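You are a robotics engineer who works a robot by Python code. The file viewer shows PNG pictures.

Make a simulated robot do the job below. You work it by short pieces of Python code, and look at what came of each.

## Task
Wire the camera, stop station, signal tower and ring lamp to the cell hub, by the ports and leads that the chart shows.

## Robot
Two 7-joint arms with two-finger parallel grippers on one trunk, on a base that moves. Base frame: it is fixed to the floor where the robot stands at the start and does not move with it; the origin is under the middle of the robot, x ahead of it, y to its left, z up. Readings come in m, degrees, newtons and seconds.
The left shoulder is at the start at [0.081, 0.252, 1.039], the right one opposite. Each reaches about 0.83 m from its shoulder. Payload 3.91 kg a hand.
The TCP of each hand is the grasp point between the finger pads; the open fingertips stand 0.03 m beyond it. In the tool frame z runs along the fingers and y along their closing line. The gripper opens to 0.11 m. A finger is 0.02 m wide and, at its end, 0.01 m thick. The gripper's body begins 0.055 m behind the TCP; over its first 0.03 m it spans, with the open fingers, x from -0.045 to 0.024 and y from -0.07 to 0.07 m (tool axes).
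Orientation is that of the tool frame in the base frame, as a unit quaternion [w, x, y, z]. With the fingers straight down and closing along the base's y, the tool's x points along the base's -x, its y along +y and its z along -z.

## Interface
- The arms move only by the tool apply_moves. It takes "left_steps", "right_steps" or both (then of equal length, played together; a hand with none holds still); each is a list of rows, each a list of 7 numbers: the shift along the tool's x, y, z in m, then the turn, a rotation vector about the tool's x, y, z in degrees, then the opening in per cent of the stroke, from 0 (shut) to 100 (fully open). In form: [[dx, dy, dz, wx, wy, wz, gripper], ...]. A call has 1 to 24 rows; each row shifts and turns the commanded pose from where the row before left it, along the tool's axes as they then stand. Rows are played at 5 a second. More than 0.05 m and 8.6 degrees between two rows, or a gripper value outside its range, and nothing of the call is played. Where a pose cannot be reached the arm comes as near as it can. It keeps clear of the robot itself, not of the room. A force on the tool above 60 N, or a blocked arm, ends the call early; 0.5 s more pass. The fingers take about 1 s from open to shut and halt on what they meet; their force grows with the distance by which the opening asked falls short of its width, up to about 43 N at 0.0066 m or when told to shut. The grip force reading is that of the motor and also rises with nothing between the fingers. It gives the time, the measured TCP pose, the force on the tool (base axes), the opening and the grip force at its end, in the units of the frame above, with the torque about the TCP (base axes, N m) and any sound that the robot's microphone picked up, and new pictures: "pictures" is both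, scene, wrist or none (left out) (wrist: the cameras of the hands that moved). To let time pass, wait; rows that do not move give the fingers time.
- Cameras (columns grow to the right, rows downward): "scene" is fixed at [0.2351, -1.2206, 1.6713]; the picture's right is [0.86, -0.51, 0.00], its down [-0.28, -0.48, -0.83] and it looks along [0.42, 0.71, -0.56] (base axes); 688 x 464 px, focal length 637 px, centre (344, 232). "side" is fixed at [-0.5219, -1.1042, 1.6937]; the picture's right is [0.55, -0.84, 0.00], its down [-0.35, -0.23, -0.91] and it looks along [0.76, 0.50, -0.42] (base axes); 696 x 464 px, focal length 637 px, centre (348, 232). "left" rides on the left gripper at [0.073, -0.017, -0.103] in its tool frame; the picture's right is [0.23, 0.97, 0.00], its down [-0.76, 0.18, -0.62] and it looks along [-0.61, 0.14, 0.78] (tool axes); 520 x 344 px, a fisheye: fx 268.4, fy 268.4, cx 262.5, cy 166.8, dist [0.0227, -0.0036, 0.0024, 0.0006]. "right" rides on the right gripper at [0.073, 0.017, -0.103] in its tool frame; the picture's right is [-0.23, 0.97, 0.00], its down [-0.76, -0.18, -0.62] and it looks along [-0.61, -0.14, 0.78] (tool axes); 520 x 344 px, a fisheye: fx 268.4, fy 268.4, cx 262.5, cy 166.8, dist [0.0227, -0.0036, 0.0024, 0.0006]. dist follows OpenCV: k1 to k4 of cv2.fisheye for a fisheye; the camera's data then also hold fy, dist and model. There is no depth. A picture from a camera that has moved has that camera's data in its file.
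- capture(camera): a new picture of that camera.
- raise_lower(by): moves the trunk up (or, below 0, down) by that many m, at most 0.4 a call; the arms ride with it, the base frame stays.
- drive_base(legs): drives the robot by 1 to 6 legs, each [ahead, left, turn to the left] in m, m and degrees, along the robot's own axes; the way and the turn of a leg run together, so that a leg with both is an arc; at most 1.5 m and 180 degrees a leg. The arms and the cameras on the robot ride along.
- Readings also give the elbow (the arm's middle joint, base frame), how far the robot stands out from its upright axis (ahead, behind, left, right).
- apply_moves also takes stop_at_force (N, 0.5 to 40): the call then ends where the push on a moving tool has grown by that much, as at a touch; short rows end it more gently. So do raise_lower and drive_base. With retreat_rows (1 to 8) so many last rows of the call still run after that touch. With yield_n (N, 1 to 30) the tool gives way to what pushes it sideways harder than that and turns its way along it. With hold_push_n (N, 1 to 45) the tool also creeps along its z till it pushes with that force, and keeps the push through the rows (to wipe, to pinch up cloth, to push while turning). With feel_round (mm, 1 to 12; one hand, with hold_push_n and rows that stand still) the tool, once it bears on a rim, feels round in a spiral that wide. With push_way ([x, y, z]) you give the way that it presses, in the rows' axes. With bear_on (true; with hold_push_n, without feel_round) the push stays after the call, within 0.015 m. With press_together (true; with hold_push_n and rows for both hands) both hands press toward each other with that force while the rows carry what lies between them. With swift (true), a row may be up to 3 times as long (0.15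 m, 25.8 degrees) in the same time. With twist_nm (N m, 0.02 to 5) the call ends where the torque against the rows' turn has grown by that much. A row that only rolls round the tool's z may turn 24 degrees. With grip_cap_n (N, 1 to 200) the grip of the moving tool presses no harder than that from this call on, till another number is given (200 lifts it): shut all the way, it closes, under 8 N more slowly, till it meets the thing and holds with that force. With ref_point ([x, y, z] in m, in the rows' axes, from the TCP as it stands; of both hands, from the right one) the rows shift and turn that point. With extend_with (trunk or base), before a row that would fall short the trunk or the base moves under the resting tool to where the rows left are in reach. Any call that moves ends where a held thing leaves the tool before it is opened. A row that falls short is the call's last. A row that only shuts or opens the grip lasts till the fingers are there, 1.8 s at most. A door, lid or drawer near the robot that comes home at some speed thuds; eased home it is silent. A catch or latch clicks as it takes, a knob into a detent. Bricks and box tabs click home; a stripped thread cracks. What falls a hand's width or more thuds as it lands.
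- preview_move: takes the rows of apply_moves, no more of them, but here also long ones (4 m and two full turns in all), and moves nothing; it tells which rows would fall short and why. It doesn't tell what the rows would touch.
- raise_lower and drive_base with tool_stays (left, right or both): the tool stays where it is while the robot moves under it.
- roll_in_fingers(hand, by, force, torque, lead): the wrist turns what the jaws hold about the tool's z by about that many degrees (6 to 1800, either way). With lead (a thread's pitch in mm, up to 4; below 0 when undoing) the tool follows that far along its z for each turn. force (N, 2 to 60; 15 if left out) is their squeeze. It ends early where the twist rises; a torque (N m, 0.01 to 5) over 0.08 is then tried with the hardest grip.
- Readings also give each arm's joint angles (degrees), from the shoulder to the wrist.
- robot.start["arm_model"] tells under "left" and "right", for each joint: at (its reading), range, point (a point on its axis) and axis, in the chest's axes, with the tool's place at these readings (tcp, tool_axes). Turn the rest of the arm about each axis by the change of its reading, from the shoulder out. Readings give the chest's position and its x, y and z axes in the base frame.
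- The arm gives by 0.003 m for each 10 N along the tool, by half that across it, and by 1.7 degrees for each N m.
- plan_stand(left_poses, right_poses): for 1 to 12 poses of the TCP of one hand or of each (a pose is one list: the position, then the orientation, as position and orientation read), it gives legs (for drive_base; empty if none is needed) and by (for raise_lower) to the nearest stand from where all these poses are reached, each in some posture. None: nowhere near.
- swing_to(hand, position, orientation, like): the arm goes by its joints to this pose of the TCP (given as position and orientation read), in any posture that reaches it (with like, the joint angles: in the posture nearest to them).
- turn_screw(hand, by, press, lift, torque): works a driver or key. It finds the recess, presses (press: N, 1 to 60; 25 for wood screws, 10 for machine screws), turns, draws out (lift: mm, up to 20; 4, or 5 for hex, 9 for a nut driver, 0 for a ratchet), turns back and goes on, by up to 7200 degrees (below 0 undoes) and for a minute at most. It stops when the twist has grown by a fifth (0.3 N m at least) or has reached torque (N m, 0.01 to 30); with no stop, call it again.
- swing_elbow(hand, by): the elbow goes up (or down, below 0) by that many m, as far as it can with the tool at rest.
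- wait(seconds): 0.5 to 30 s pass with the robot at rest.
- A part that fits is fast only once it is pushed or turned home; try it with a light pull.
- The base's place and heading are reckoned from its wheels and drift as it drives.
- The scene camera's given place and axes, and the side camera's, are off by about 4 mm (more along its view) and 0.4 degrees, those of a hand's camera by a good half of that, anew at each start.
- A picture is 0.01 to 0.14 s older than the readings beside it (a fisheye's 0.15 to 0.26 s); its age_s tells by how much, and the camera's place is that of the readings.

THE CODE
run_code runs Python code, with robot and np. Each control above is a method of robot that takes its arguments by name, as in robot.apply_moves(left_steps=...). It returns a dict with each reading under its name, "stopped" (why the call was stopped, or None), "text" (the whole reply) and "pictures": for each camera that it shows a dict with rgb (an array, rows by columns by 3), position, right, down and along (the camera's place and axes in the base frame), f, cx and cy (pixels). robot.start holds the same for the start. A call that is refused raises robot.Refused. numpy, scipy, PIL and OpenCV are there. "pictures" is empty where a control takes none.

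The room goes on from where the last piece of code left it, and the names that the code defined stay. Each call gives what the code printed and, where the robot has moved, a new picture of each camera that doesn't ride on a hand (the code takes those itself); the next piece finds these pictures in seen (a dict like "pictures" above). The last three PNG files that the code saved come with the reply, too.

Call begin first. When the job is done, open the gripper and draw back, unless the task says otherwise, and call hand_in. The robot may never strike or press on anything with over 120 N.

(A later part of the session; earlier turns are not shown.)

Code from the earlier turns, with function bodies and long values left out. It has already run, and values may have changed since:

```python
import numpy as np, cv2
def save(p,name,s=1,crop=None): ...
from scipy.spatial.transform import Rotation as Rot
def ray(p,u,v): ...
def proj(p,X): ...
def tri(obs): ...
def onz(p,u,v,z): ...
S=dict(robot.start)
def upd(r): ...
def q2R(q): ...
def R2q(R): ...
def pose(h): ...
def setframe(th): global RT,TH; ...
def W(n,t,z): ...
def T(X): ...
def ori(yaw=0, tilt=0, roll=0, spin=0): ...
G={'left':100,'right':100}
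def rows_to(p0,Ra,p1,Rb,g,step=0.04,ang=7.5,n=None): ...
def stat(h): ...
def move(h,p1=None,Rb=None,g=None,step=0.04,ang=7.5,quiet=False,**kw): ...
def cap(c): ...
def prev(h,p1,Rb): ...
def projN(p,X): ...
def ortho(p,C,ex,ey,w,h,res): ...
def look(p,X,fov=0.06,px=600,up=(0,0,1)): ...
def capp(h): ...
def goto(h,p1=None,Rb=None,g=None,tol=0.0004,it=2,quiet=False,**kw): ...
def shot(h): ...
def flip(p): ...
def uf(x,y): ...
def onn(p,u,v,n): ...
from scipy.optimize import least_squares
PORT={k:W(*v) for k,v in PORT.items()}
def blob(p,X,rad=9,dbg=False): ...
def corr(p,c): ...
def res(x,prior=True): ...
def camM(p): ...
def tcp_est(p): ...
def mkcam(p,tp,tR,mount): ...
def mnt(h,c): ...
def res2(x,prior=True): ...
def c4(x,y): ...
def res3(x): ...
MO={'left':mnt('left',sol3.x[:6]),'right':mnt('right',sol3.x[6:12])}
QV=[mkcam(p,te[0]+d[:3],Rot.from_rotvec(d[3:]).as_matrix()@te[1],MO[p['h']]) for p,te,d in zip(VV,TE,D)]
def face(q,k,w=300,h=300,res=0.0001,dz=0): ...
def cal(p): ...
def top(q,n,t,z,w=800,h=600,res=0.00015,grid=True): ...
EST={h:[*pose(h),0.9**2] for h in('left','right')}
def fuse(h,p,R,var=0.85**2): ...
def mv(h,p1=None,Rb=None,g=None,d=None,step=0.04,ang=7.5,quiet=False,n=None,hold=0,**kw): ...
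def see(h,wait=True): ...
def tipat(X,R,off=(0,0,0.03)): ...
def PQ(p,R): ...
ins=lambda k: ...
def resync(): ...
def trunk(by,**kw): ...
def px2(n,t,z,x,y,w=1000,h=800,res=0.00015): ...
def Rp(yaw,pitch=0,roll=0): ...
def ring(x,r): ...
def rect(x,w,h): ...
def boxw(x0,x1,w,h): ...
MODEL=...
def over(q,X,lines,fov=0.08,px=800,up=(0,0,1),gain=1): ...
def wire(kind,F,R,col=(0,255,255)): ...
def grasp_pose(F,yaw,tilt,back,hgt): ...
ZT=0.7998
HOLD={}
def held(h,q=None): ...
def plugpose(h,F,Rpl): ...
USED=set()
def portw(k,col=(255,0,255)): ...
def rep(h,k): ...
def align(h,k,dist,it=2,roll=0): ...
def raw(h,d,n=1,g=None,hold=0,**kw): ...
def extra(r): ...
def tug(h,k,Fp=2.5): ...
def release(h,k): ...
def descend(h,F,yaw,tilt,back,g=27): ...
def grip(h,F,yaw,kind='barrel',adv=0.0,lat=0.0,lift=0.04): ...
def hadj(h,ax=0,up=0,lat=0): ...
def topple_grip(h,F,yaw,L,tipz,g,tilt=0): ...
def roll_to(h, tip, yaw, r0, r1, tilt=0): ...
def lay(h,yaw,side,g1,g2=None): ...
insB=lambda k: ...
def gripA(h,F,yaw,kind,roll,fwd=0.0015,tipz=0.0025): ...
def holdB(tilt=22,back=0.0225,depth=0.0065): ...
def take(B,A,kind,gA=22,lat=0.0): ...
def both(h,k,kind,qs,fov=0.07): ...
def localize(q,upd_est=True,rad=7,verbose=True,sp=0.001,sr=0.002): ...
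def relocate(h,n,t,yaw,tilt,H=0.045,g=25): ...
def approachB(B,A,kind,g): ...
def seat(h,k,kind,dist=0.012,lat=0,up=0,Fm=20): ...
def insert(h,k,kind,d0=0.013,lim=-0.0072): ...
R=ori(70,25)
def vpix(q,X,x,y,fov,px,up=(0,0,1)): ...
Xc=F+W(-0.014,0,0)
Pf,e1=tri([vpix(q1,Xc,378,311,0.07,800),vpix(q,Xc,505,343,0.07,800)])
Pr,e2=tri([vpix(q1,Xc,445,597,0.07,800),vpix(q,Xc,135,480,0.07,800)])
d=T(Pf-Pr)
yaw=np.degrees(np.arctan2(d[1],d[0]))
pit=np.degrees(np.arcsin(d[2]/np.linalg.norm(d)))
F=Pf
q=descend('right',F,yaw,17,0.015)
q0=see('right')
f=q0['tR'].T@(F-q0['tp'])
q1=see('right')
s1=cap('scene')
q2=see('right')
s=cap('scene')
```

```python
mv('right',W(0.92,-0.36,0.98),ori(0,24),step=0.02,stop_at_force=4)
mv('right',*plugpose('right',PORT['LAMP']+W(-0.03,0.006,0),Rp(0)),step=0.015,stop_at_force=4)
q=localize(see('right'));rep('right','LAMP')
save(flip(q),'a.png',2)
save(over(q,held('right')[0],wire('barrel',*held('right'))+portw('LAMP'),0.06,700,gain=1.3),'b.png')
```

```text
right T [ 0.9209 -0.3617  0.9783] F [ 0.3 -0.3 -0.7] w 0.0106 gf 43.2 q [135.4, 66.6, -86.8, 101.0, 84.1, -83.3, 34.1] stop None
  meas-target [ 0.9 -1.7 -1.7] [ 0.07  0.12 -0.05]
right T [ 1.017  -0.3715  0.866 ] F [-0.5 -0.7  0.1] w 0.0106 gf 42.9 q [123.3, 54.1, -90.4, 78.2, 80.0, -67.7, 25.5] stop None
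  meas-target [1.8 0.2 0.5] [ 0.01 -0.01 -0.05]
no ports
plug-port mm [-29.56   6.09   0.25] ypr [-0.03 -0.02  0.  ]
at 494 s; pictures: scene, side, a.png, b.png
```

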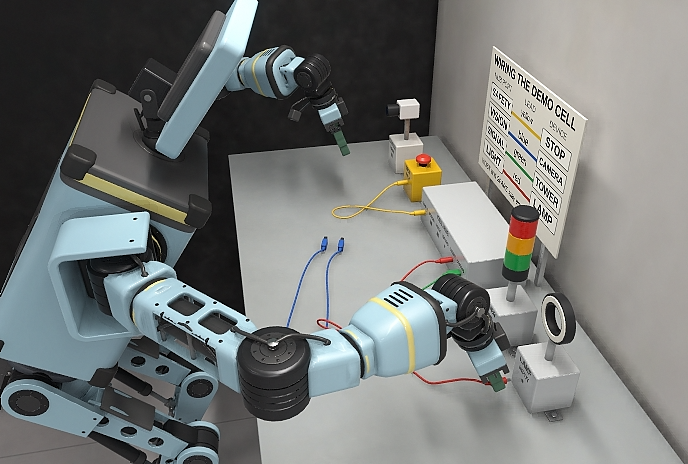

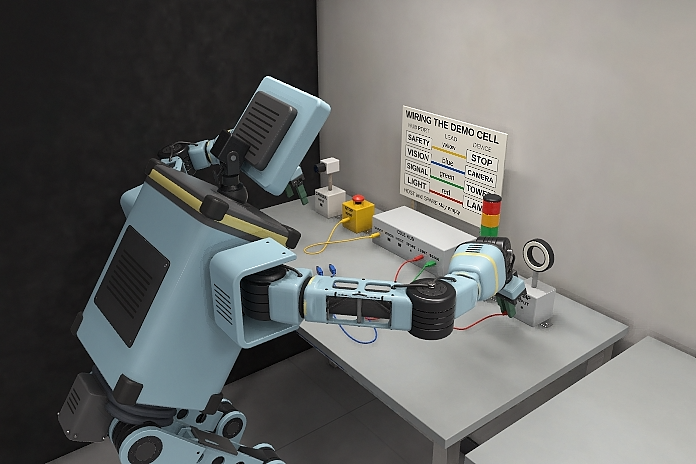

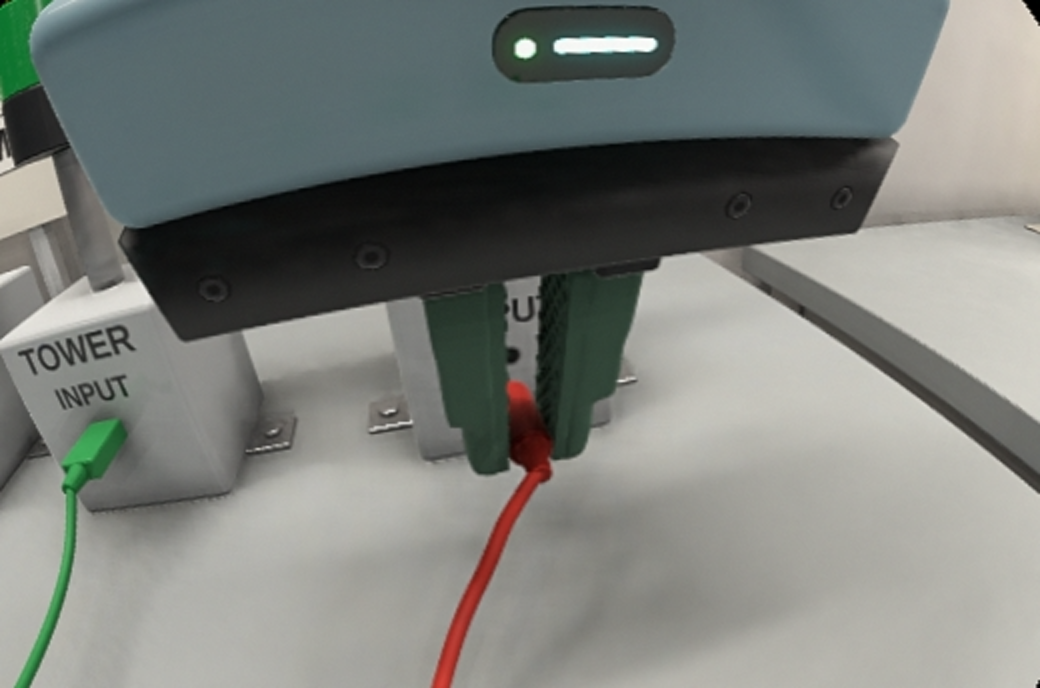

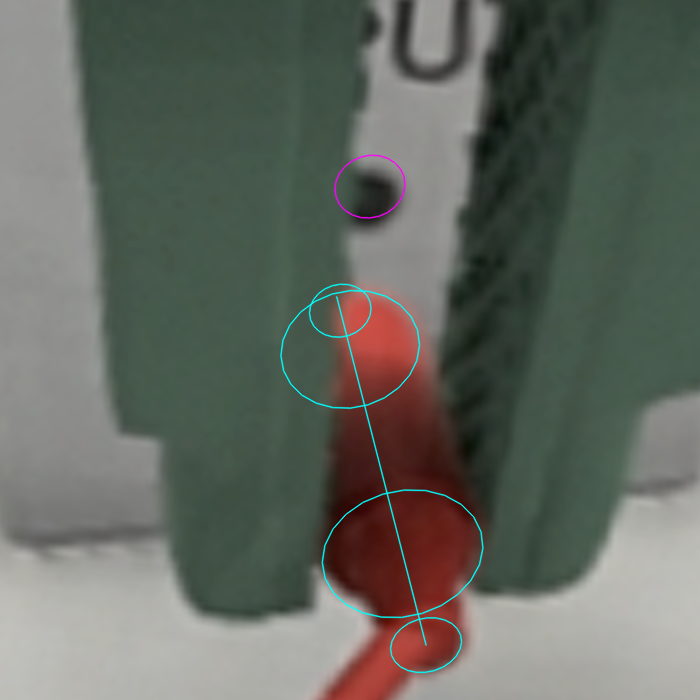

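```python
PATCH=[]
def addpatch(qref,k,dt,dz,w,hh):
    X=PORT[k]+W(0,dt,dz);res=0.0002
    ref=ortho(qref,X,W(0,-1,0),W(0,0,-1),int(w/res)//2*2,int(hh/res)//2*2,res)[...,:2].mean(-1).astype(np.float32)
    PATCH.append((k+'_txt',X,ref))
addpatch(QV[11],'TOWER',0,0.0145,0.044,0.012)
addpatch(QV[9],'LAMP',-0.0068,0.0155,0.008,0.012)
addpatch(QV[9],'LAMP',0,0.0165,0.044,0.015)
addpatch(QV[2],'STOP',0,0.0165,0.044,0.015)
addpatch(QV[0],'CAM',0,0.0165,0.044,0.015)
addpatch(QV[0],'CAM',0.0065,0.0165,0.009,0.015)
def patchobs(q):
    ob=[];res=0.0002;m=16
    for name,X,ref in PATCH:
        if np.linalg.norm(X-q['position'])>0.33: continue
        cur=ortho(q,X,W(0,-1,0),W(0,0,-1),ref.shape[1]+2*m,ref.shape[0]+2*m,res)[...,:2].mean(-1).astype(np.float32)
        c=cv2.matchTemplate(cur,ref,cv2.TM_CCOEFF_NORMED);j,i=np.unravel_index(c.argmax(),c.shape)
        if c[j,i]<0.85 or min(i,j)<1 or max(i,j)>2*m-1: continue
        di=(c[j,i-1]-c[j,i+1])/(2*(c[j,i-1]-2*c[j,i]+c[j,i+1]));dj=(c[j-1,i]-c[j+1,i])/(2*(c[j-1,i]-2*c[j,i]+c[j+1,i]))
        ob.append((name,X,proj(q,X+W(0,-(i+di-m)*res,-(j+dj-m)*res))))
    return ob
def localize(q,upd_est=True,rad=7,verbose=True,sp=0.001,sr=0.002):
    h=q['h'];ob=patchobs(q)
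    for k,X in PORT.items():
        if k in USED or np.linalg.norm(X-q['position'])>0.40: continue
        b=blob(q,X,rad)
        if b is not None: ob.append((k,X,np.array(b)))
    mk=lambda x: mkcam(q,q['tp']+x[:3],Rot.from_rotvec(x[3:]).as_matrix()@q['tR'],MO[h])
    while True:
        if not ob: print('no ports');return q
        f=lambda x: np.concatenate([np.concatenate([(proj(mk(x),X)-b)/0.15 for k,X,b in ob]),x/np.array([sp]*3+[sr]*3)])
        s=least_squares(f,np.zeros(6),x_scale=0.001,loss='soft_l1',f_scale=1.0)
        e=np.linalg.norm(f(s.x)[:-6].reshape(-1,2),axis=1)*0.15
        if e.max()<0.5: break
        ob.pop(int(e.argmax()))
    q2=mk(s.x)
    if verbose: print('loc',h,[o[0] for o in ob],'d',(T(s.x[:3])*1000).round(2),np.degrees(T(s.x[3:])).round(2),'res',e.max().round(2))
    if upd_est: EST[h]=[q2['tp'],q2['tR'],0.25**2]
    return q2
q=localize(see('right'));rep('right','LAMP')
im1=over(q,held('right')[0],wire('barrel',*held('right'))+portw('LAMP'),0.06,700,gain=1.3)
q=align('right','LAMP',0.014,3)
save(np.hstack([im1,over(q,held('right')[0],wire('barrel',*held('right'))+portw('LAMP'),0.06,700,gain=1.3)]),'b.png')
```

```text
loc right ['TOWER_txt', 'LAMP_txt'] d [ 0.65 -0.6   1.09] [-0.05 -0.01  0.01] res 0.03
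plug-port mm [-28.98   5.48   1.43] ypr [-0.03 -0.04 -0.05]
loc right ['TOWER_txt', 'LAMP_txt'] d [-0.37  0.02 -0.22] [-0.04  0.    0.03] res 0.02
plug-port mm [-14.52  -0.    -0.49] ypr [ 0.01  0.01 -0.07]
loc right ['TOWER_txt', 'LAMP_txt'] d [ 0.44 -0.13 -0.21] [-0.05 -0.    0.01] res 0.02
plug-port mm [-13.54  -0.21  -0.46] ypr [-0.01 -0.02 -0.06]
loc right ['TOWER_txt', 'LAMP_txt'] d [ 0.32 -0.15  0.51] [-0.04 -0.01  0.01] res 0.02
plug-port mm [-13.57  -0.14   0.47] ypr [-0.   -0.03 -0.05]
at 498 s; pictures: scene, side, b.png
```

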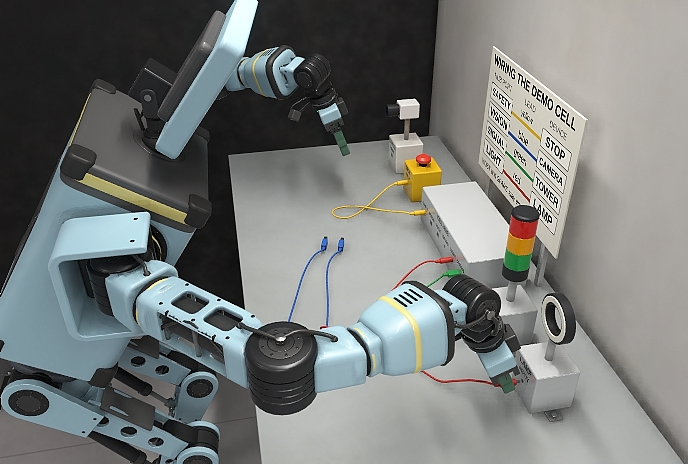

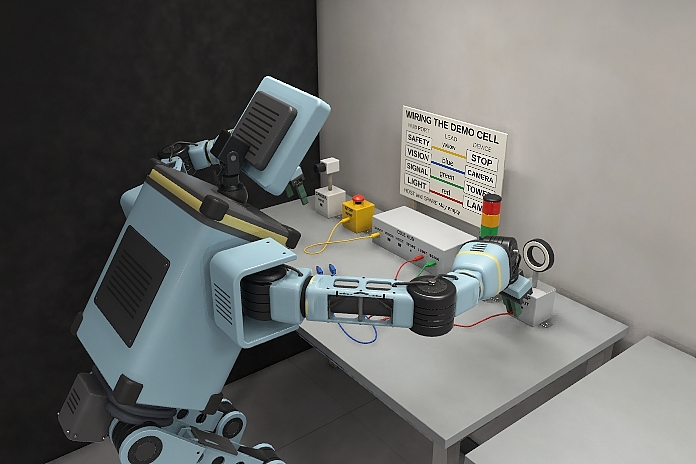

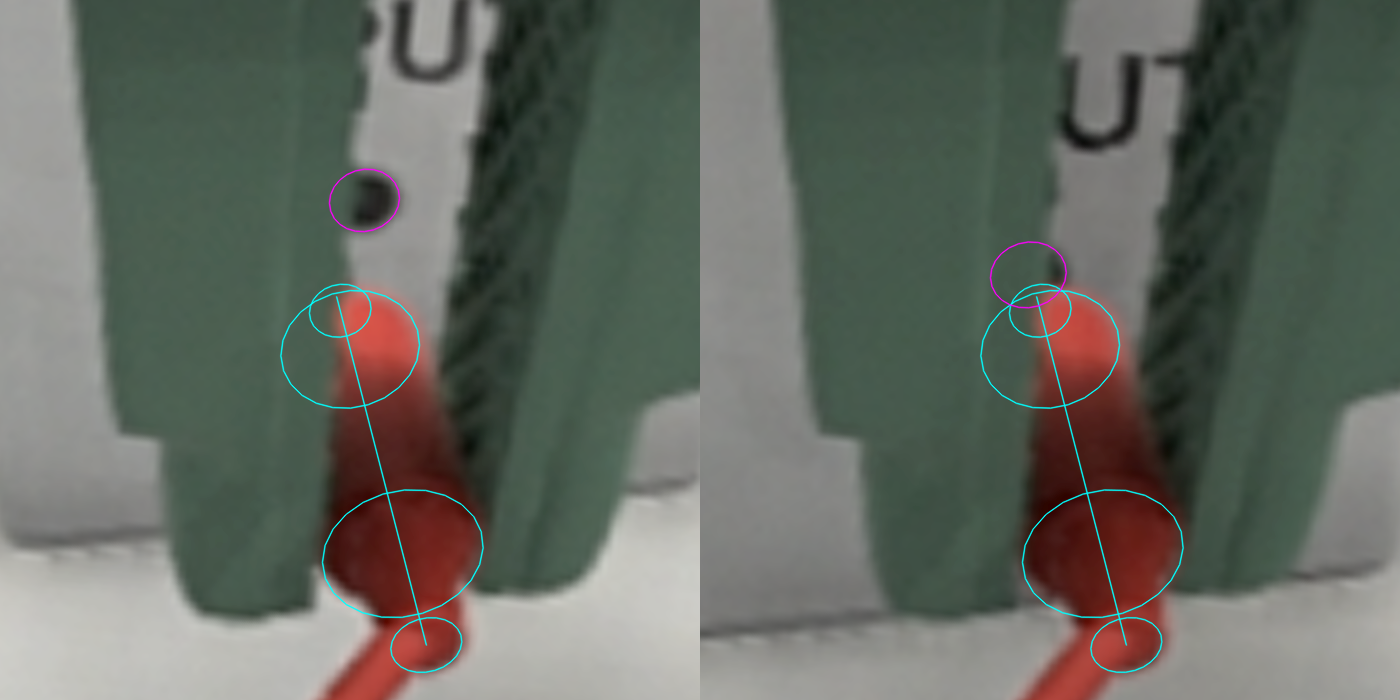

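```python
r=mv('right',d=(0.0155,0,0),step=0.001,stop_at_force=8,quiet=True)
q=localize(see('right'));rep('right','LAMP');stat('right')
if T(held('right')[0]-PORT['LAMP'])[0]>-0.0072:
    ok=seat('right','LAMP','barrel',0.011)
    if ok: tug('right','LAMP',1.5)
```

```text
>> ["stopped in row 12 (right hand): the force on the tool changed by as much as was asked; the commanded pose now lies on the row's line, as far along as the tool got"]
loc right ['TOWER_txt', 'LAMP_txt'] d [0.33 0.03 1.16] [-0.07 -0.01  0.04] res 0.04
plug-port mm [-4.8  -0.02  0.38] ypr [-0.3  -0.25  0.25]
right T [ 1.0404 -0.3774  0.8649] F [-1.2 -2.   1.8] w 0.0106 gf 42.9 q [124.3, 50.1, -91.8, 70.0, 82.6, -66.4, 21.4] stop None
  >> ['heard: snap']
right T [ 1.045  -0.3778  0.8648] F [-14.    0.1   3.5] w 0.0106 gf 42.9 q [124.0, 48.5, -91.3, 66.9, 83.5, -67.0, 19.5] stop None
  meas-target [-6.3 -0.2 -1. ] [0.27 0.47 0.09]
loc right ['TOWER_txt'] d [0.31 0.01 0.63] [ 0.02 -0.   -0.01] res 0.01
plug-port mm [0.25 0.35 0.02] ypr [-0.2   0.37  0.39]
right T [ 1.045  -0.3778  0.8648] F [-12.8  -0.4   4. ] w 0.0106 gf 43.3 q [124.0, 48.5, -91.3, 66.9, 83.5, -67.1, 19.5] stop None
right T [ 1.0449 -0.3778  0.8647] F [-8.7 -0.6  1.9] w 0.0106 []
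right T [ 1.0448 -0.3778  0.8644] F [-0.8 -0.8  2.2] w 0.0106 []
right T [ 1.0447 -0.3778  0.8644] F [ 1.7 -1.4  1.7] w 0.0106 []
loc right ['TOWER_txt', 'LAMP_txt'] d [ 0.77 -0.26  1.01] [-0.03 -0.01  0.  ] res 0.02
plug-port mm [0.07 0.02 0.33] ypr [-0.19 -0.29  0.29]
at 507 s; pictures: scene, side, a.png
```

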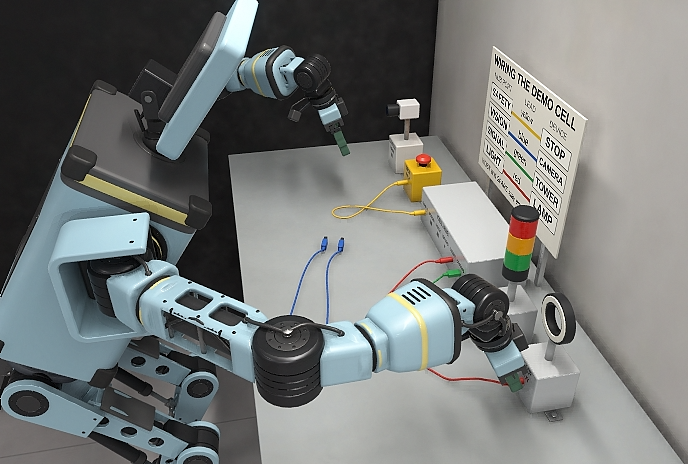

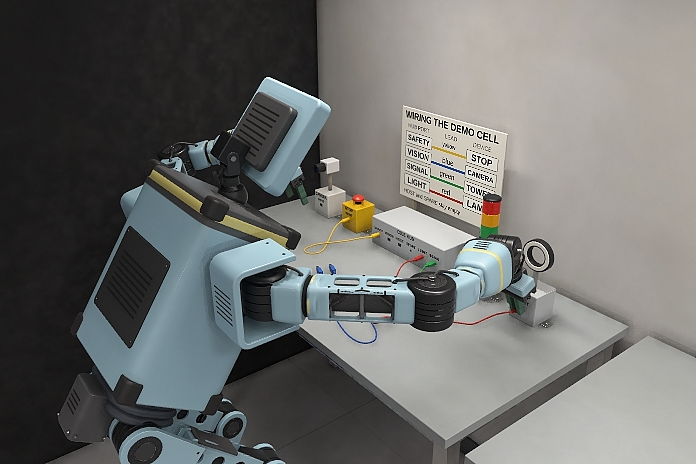

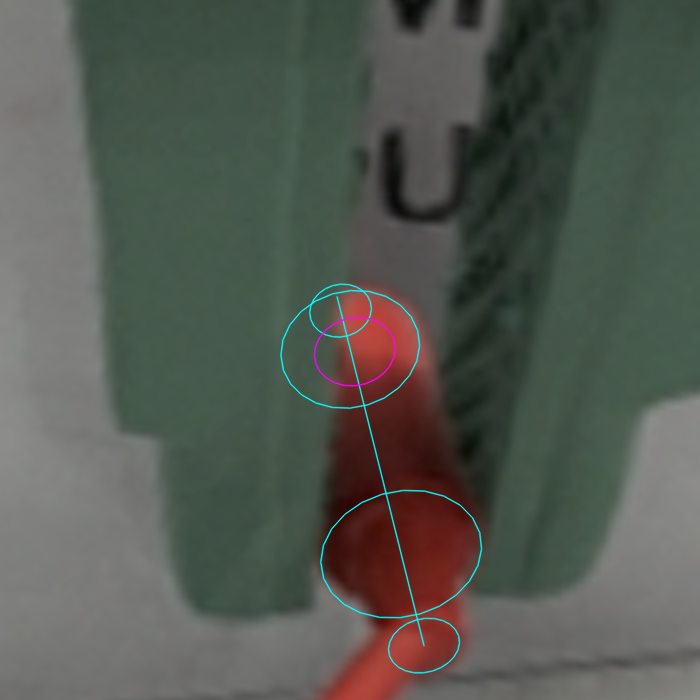

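```python
release('right','LAMP')
mv('right',W(0.93,-0.38,0.96),ori(0,22),quiet=True)
mv('right',W(0.78,-0.52,1.0),ori(-20,15),quiet=True)
R=ori(75,10)
mv('left',tipat(W(0.86,0.19,ZT+0.08),ori(40,10)),ori(40,10),g=90,quiet=True)
mv('left',tipat(W(0.85,0.165,ZT+0.04),R),R)
q=see('left')
save(top(q,0.85,0.16,ZT+0.016,1000,800,0.0001),'a.png')
s=cap('side');save(s,'b.png',3,(260,180,560,380))
```

```text
right T [ 1.0448 -0.3779  0.8645] F [-3.4  0.4  0.9] w 0.0106 []
right T [ 1.047  -0.3769  0.8648] F [-0.3 -0.2 -0.3] w 0.0326 []
left T [0.8469 0.1611 0.8696] F [-0.4 -0.4  0. ] w 0.0986 gf 0.1 q [126.6, 28.7, -92.4, 105.5, 87.9, -97.5, 152.3] stop None
  meas-target [-1.8  1.2  0.3] [ 0.21 -0.16  0.17]
at 517 s; pictures: scene, side, a.png, b.png
```

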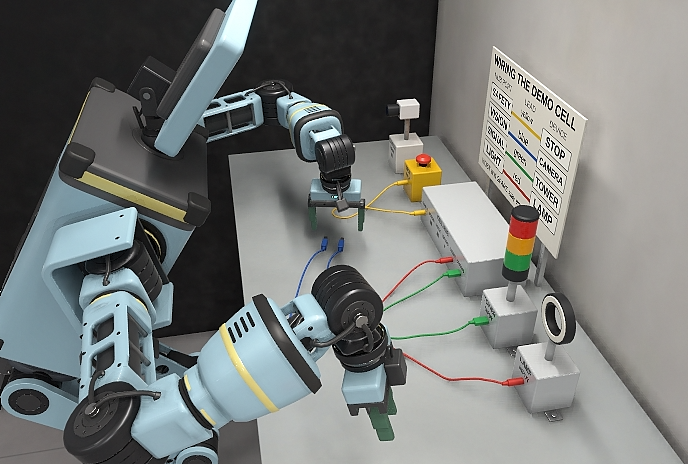

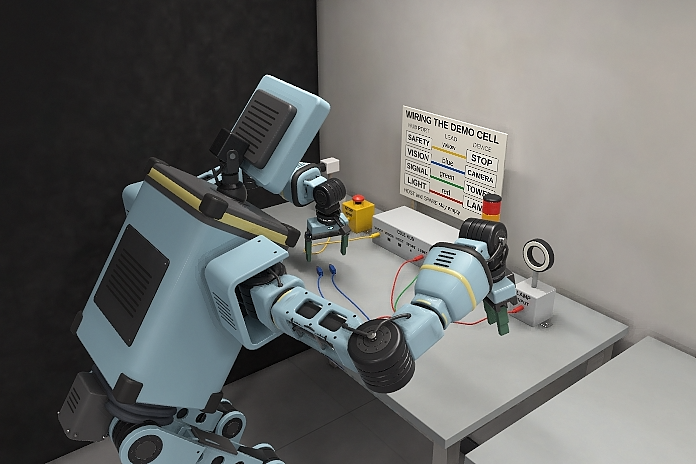

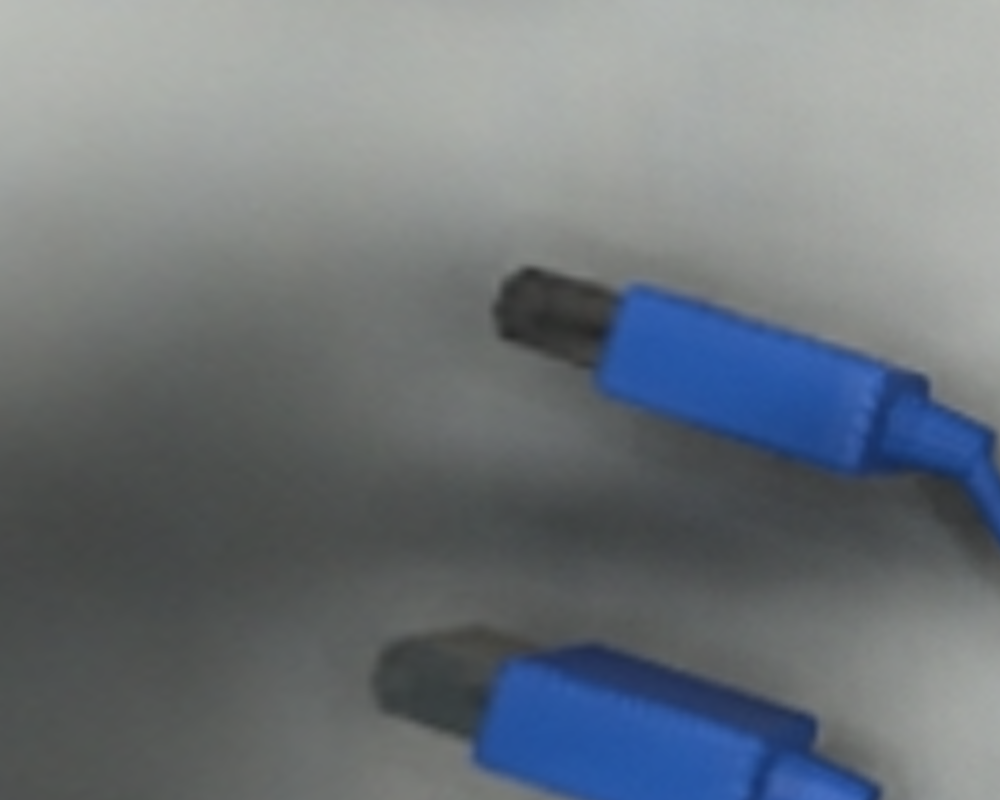

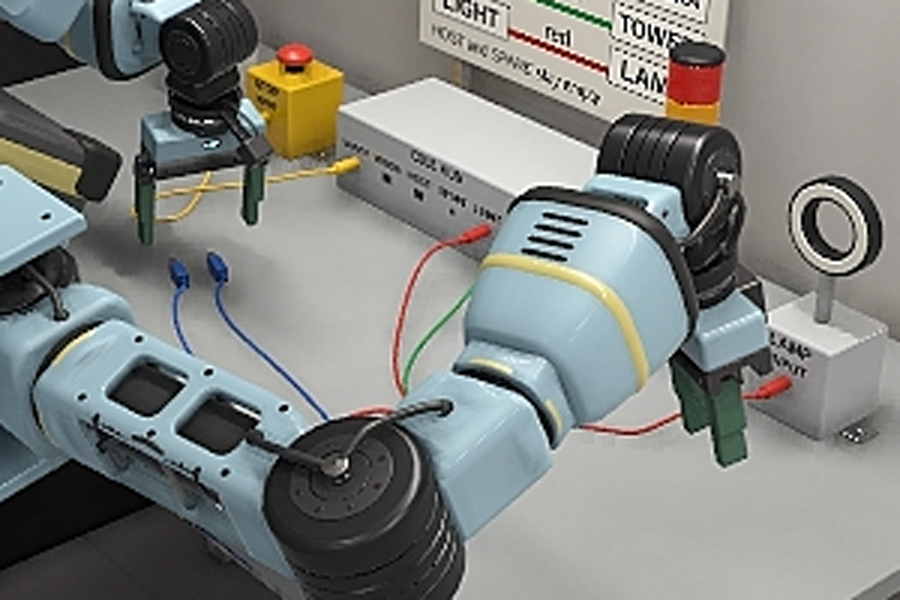

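```python
MODEL['rj']=boxw(0,-.027,.016,.0115)+boxw(0,.012,.0117,.008)+[[np.array([.012,0,0]),np.array([-.037,0,0])]]
Fb1=px2(0.85,0.16,ZT+.008,612,335,1000,800,0.0001);yb=71.5
Fb2=px2(0.85,0.16,ZT+.008,493,712,1000,800,0.0001)
print(T(Fb1),T(Fb2))
mv('left',W(0.86,0.22,0.95),ori(30,15),quiet=True)
mv('left',W(0.86,0.42,0.97),ori(-20,20),quiet=True,g=28)
def prevseq(h,seq,n=4):
    p0,Ra=pose(h);rows=[]
    for p,R in seq: rows+=rows_to(p0,Ra,np.array(p),R,G[h],n=n);p0,Ra=np.array(p),R
    print(h,robot.preview_move(**{h+'_steps':rows})['text'])
HA=(np.array([0.001,0,0.0245]),ori(0,0).T@Rp(0,0,90));HB=holdB()
def pp(H,F,Rpl): R=Rpl@H[1].T;return F-R@H[0],R
for Hc,ps,rl in[(W(0.88,0.08,0.93),-90,70),(W(0.88,0.05,0.93),-80,65),(W(0.86,0.05,0.92),-100,60)]:
    Rh=Rp(ps,0,rl);pa=pp(HA,Hc,Rh);pb=pp(HB,Hc,Rh)
    print(T(Hc),ps,rl,'zA',T(pa[1][:,2]),'zB',T(pb[1][:,2]))
    prevseq('right',[(W(0.86,-0.1,0.95),ori(40,0)),pp(HA,Fb1,Rp(yb,0,90)),(W(0.88,0.1,0.92),ori(-10,0)),pa])
    prevseq('left',[(pb[0]-pb[1][:,2]*0.07,pb[1]),pb])
```

```text
[0.8565 0.1488 0.8078] [0.8188 0.1607 0.8078]
[0.88 0.08 0.93] -90 70 zA [-0.342  -0.     -0.9397] zB [ 0.8713 -0.3746 -0.3171]
right every row is in reach
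left left hand would fall short: row 3, 4, 5, 6, 7 (row 3: joint 4 at its end (1 is at the shoulder); short by 0.064 m and 21.0 degrees; another posture of the arm reaches the last pose; with extend_with the robot looks for a place from which the rows are in reach)
[0.88 0.05 0.93] -80 65 zA [-0.4162 -0.0734 -0.9063] zB [ 0.8926 -0.223  -0.3918]
right every row is in reach
left left hand would fall short: row 3, 4, 5 (row 3: joint 4 at its end (1 is at the shoulder); short by 0.054 m and 14.0 degrees; another posture of the arm reaches the last pose; with extend_with the robot looks for a place from which the rows are in reach)
[0.86 0.05 0.92] -100 60 zA [-0.4924  0.0868 -0.866 ] zB [ 0.7257 -0.5083 -0.4636]
right every row is in reach
left left hand would fall short: row 3, 4, 5 (row 3: joint 4 at its end (1 is at the shoulder); short by 0.035 m and 11.0 degrees; another posture of the arm reaches the last pose; with extend_with the robot looks for a place from which the rows are in reach)
at 521 s; pictures: scene, side
```

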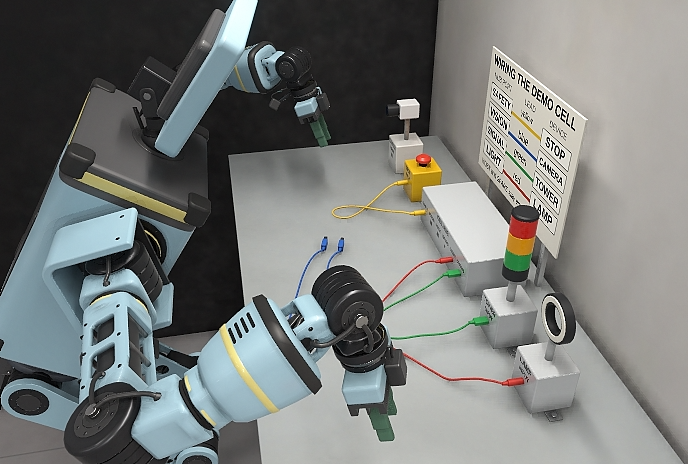

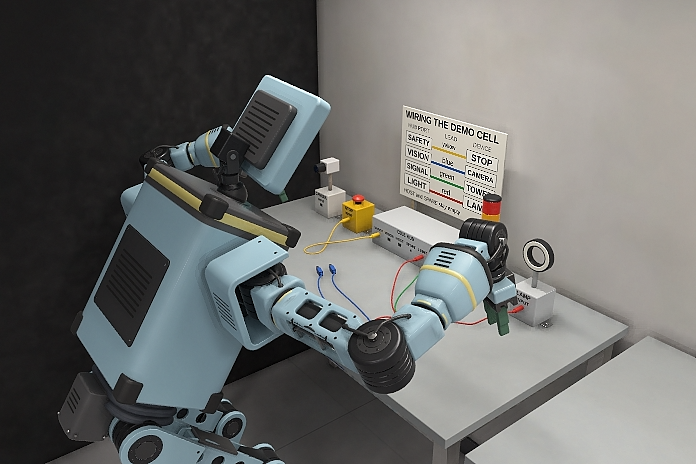

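```python
for Hc,ps,rl in[(W(0.92,0.03,0.92),-90,60),(W(0.90,0.0,0.92),-95,55),(W(0.91,0.05,0.91),-100,55),(W(0.93,0.0,0.92),-90,65)]:
    Rh=Rp(ps,0,rl);pa=pp(HA,Hc,Rh);pb=pp(HB,Hc,Rh)
    print(T(Hc),ps,rl,'zA',T(pa[1][:,2]),'zB',T(pb[1][:,2]))
    prevseq('right',[(W(0.86,-0.1,0.95),ori(40,0)),pp(HA,Fb1,Rp(yb,0,90)),(W(0.88,0.1,0.92),ori(-10,0)),pa])
    prevseq('left',[(W(0.88,0.18,0.97),ori(-80,22,20)),(pb[0]-pb[1][:,2]*0.06,pb[1]),pb])
```

```text
[0.92 0.03 0.92] -90 60 zA [-0.5   -0.    -0.866] zB [ 0.803  -0.3746 -0.4636]
right right hand would fall short: row 16 (row 16: the arm would meet the robot's body; short by 0.015 m and 14.0 degrees; no clear posture reaches the last pose from here; it does with the base 0.1 m ahead and 0.0 to the left; it does with the tool turned by [10.0, -26.0, -11.0] degrees about the base axes; with extend_with the robot looks for a place from which the rows are in reach)
left every row is in reach
[ 0.9  -0.    0.92] -95 55 zA [-0.5714  0.05   -0.8192] zB [ 0.724  -0.4394 -0.5318]
right every row is in reach
left every row is in reach
[0.91 0.05 0.91] -100 55 zA [-0.5649  0.0996 -0.8192] zB [ 0.6829 -0.5008 -0.5318]
right right hand would fall short: row 16 (row 16: the arm would meet the robot's body; short by 0.018 m and 26.0 degrees; no clear posture reaches the last pose from here; it does with the base 0.1 m ahead and 0.0 to the left; it does with the tool turned by [21.0, -12.0, -17.0] degrees about the base axes; with extend_with the robot looks for a place from which the rows are in reach)
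left every row is in reach
[ 0.93 -0.    0.92] -90 65 zA [-0.4226 -0.     -0.9063] zB [ 0.8403 -0.3746 -0.3918]
right every row is in reach
left every row is in reach
at 521 s; pictures: scene, side
```

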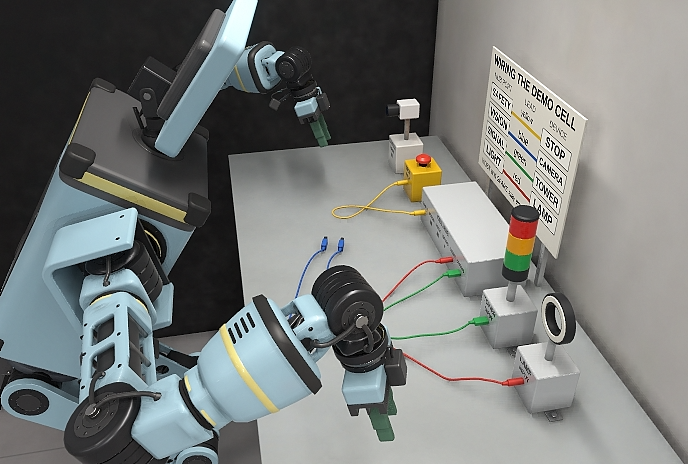

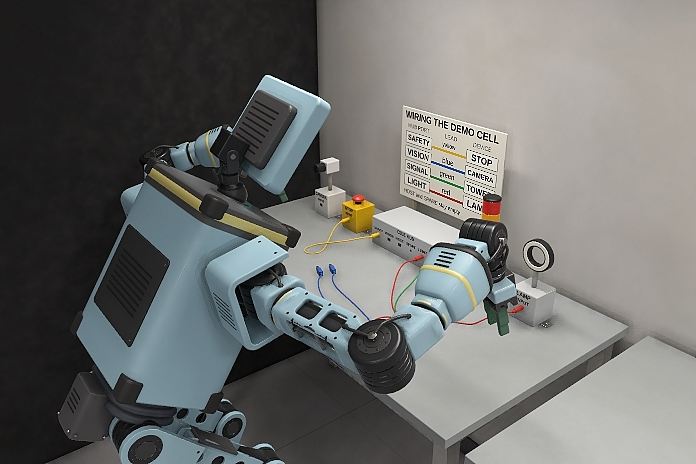

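```python
mv('right',W(0.86,-0.1,0.95),ori(40,0),g=27,quiet=True)
R=ori(yb,0)
mv('right',tipat(Fb1+[0,0,0.03],R),R)
q=see('right');print(T(S['right_elbow']))
save(np.hstack([top(q,*T(Fb1)[:2],ZT+0.016,800,800,0.0001),over(q,Fb1,wire('rj',Fb1,Rp(yb,0,90)),0.08,800,gain=1.3)]),'a.png')
s=cap('side');save(s,'b.png',3,(260,180,560,380))
```

```text
right T [0.8562 0.1471 0.8667] F [ 0.3 -0.4  0.2] w 0.0297 gf 0.0 q [123.0, -7.1, -88.2, 70.1, 89.3, -91.6, 4.8] stop None
  meas-target [-0.3 -1.7 -1.1] [ 0.15 -0.05  0.12]
[ 0.7547 -0.144   1.0487]
at 525 s; pictures: scene, side, a.png, b.png
```

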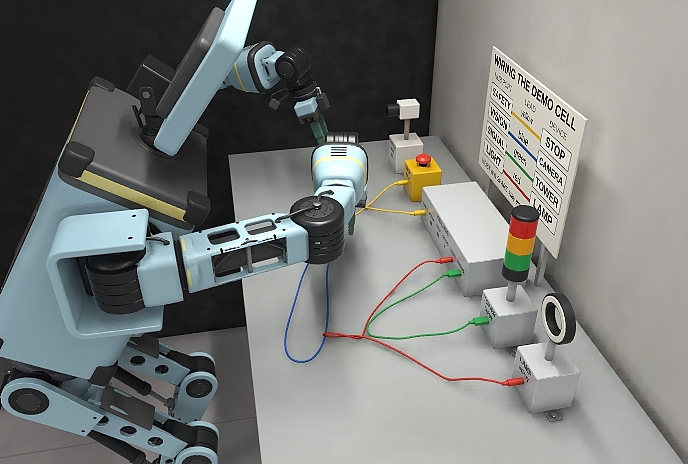

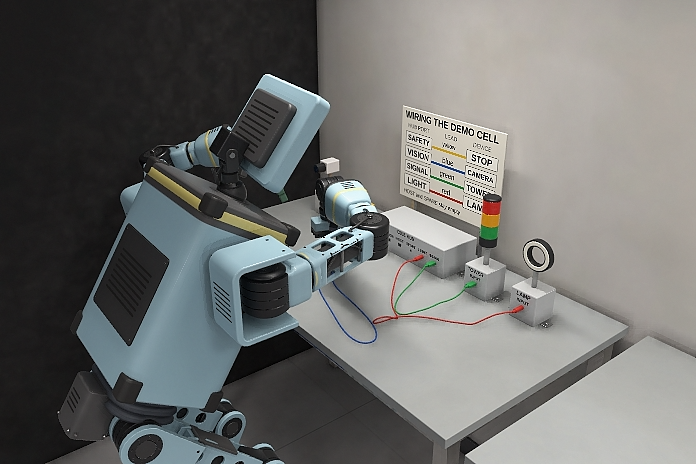

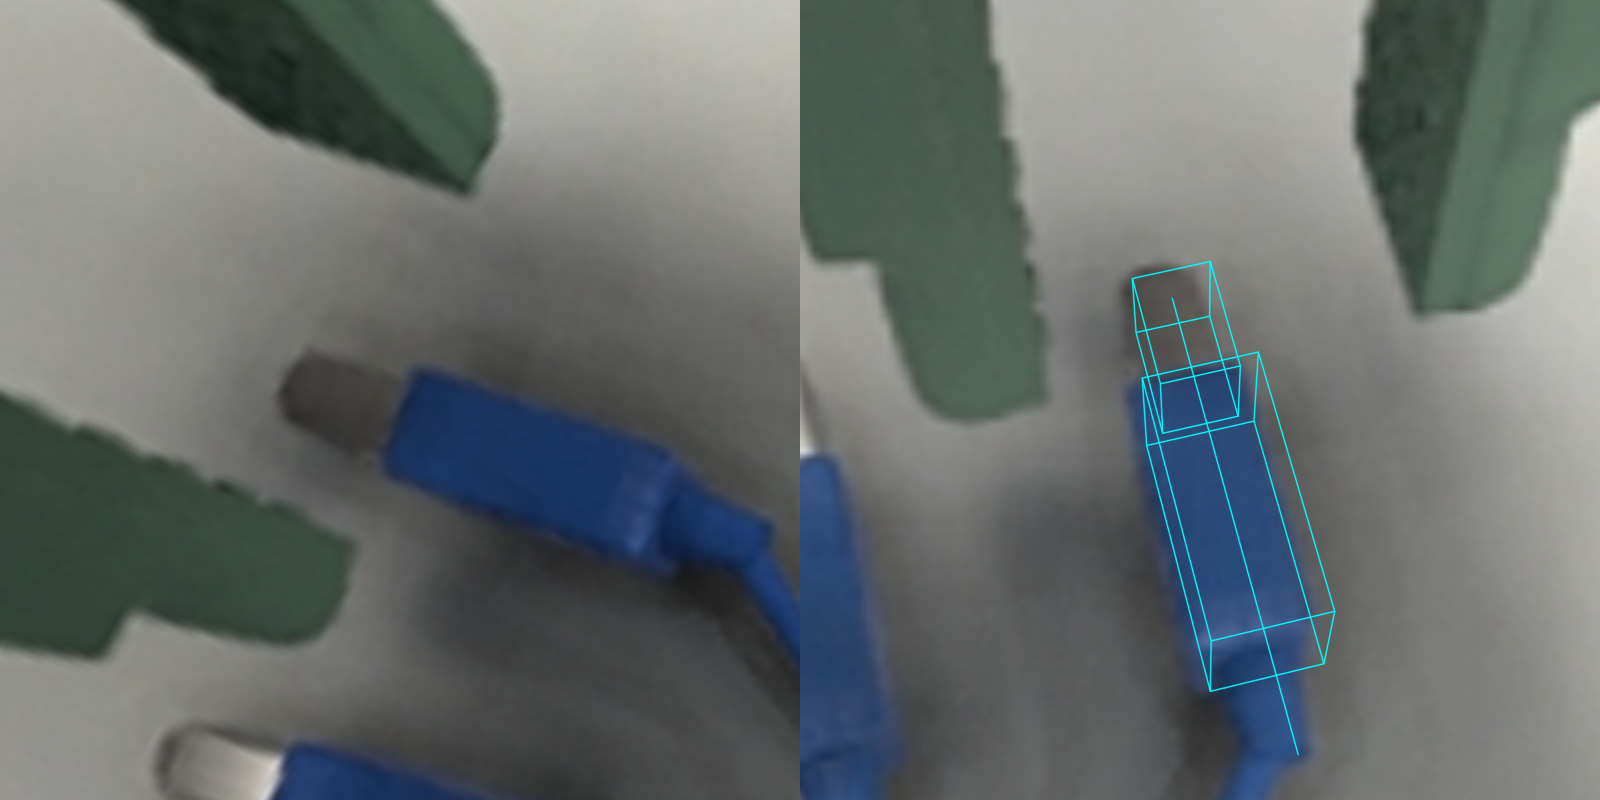

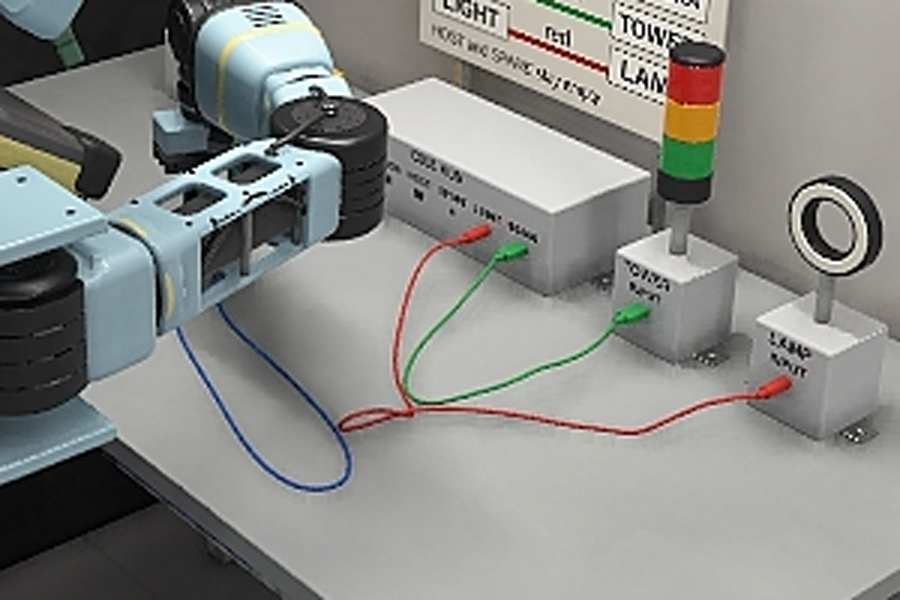

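```python
Fb1=px2(*T(Fb1)[:2],ZT+.008,402,421,800,800,0.0001);yb=70.5
gripA('right',Fb1,yb,'rj',90)
mv('right',*plugpose('right',W(0.89,0.14,0.93),Rp(20,0,90)),step=0.015,ang=6)
s1=cap('side')
mv('right',*plugpose('right',W(0.91,0.08,0.95),Rp(-40,0,90)),step=0.015,ang=6)
s2=cap('side');s3=cap('scene')
save(np.hstack([s1['rgb'][170:370,220:470],s2['rgb'][170:370,220:470]]),'b.png',3)
```

```text
[0.0021 0.     0.0242]
right T [0.8547 0.1525 0.8707] F [-0.8 -0.5 -0.1] w 0.0107 gf 43.5 q [123.4, -7.9, -86.5, 69.6, 88.7, -93.1, 6.5] stop None
  meas-target [-0.3  1.9 -1.3] [ 0.11 -0.07 -0.12]
right T [0.8923 0.14   0.9529] F [ 0.4 -0.1 -0.1] w 0.0107 gf 43.1 q [130.6, -10.2, -81.5, 57.1, 92.4, -99.7, 47.3] stop None
  meas-target [ 0.4 -0.7 -1.3] [0.34 0.12 0.03]
right T [0.9117 0.0793 0.9716] F [ 0.3 -0.9 -0.2] w 0.0107 gf 42.5 q [131.7, -0.7, -82.2, 63.9, 94.6, -100.4, 104.9] stop None
  meas-target [ 0.   0.6 -2.6] [ 0.1  -0.06  0.03]
at 537 s; pictures: scene, side, a.png, b.png
```

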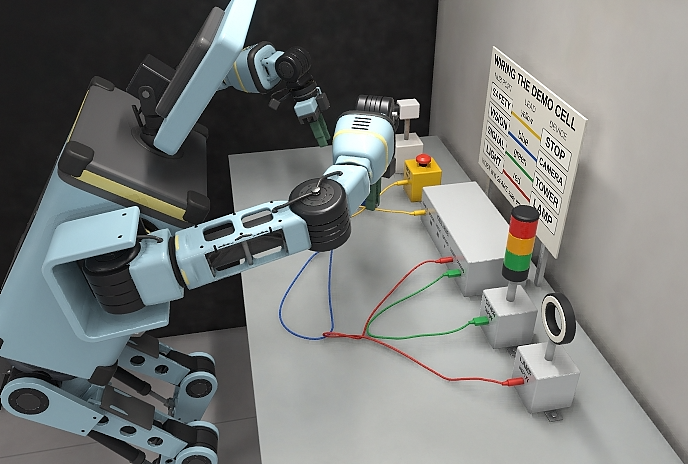

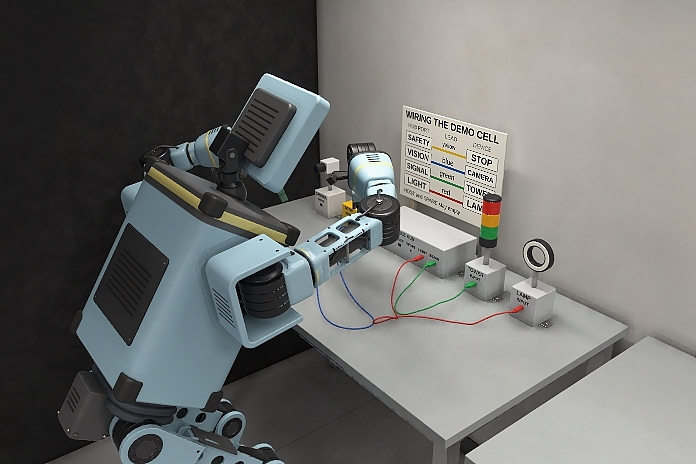

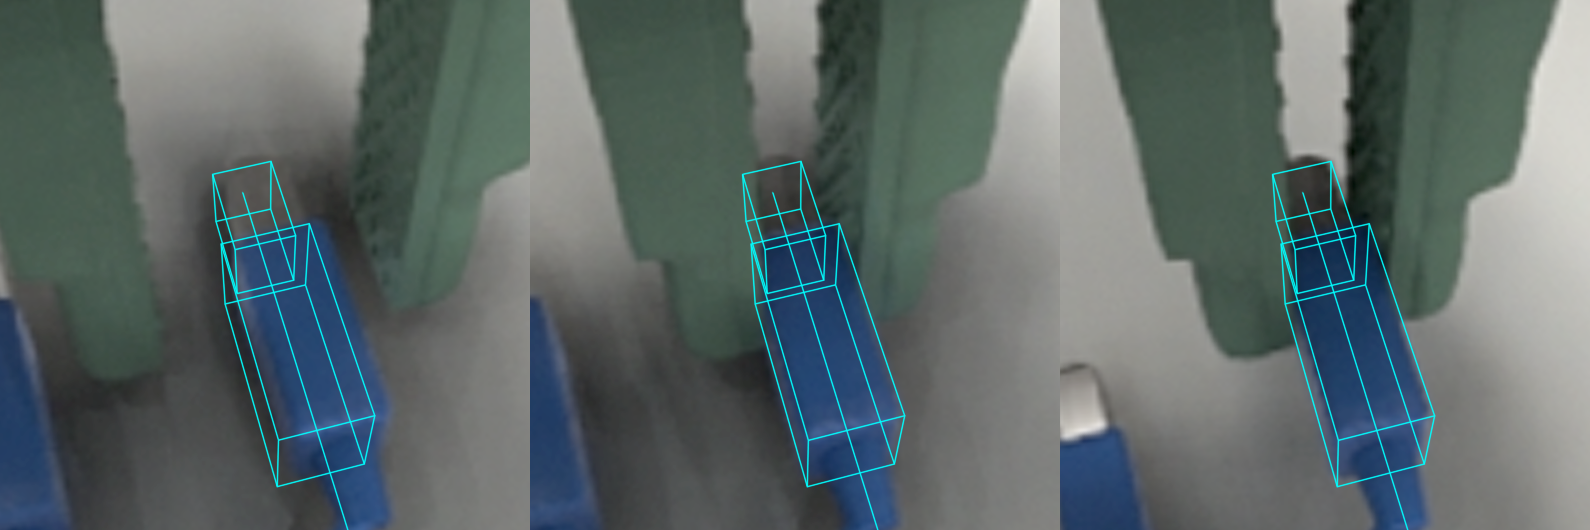

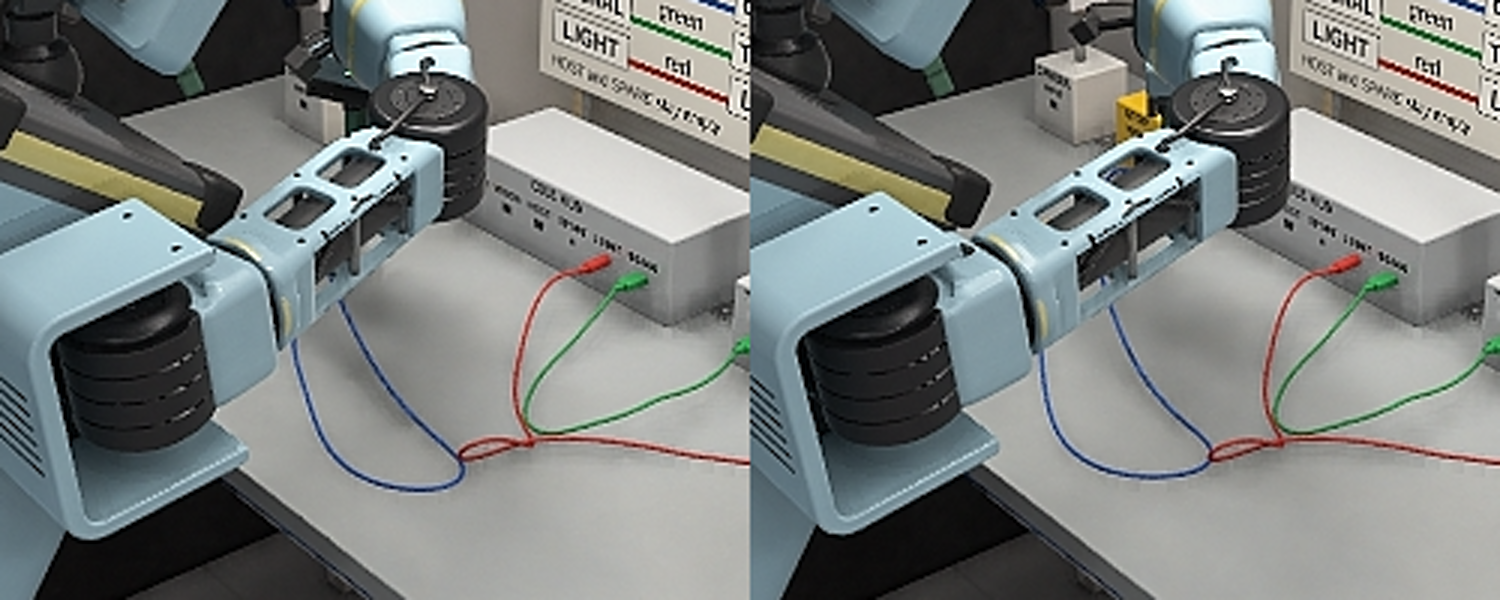

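```python
hadj('right',0.0005)
mv('right',*plugpose('right',W(0.91,-0.01,0.945),Rp(-90,0,90)),step=0.015,ang=6)
Hc=W(0.91,-0.01,0.935)
mv('right',*plugpose('right',Hc,Rp(-90,0,60)),step=0.015,ang=6)
q=see('right')
HOLD['left']=holdB()
Fh,Rh=held('right');pb=plugpose('left',Fh,Rh)
prevseq('left',[(W(0.88,0.20,0.98),ori(-80,22,20)),(pb[0]-pb[1][:,2]*0.06,pb[1]),pb])
save(flip(q),'a.png',2)
save(over(q,Fh,wire('rj',Fh,Rh),0.08,800,gain=1.3),'b.png')
```

```text
right T [ 0.9111 -0.0109  0.9689] F [-0.2 -0.8 -0.5] w 0.0107 gf 43.3 q [131.5, 14.3, -81.9, 78.3, 95.9, -101.4, 154.8] stop None
  meas-target [ 1.1  0.7 -0.3] [-0.   -0.   -0.37]
right T [ 0.9222 -0.0119  0.9554] F [ 0.1  0.  -0.1] w 0.0107 gf 43.0 q [132.7, -1.9, -99.2, 36.7, 123.3, -115.4, 132.3] stop None
  meas-target [ 0.1 -0.2 -0.6] [ 0.3   0.03 -0.04]
left every row is in reach
at 542 s; pictures: scene, side, a.png, b.png
```

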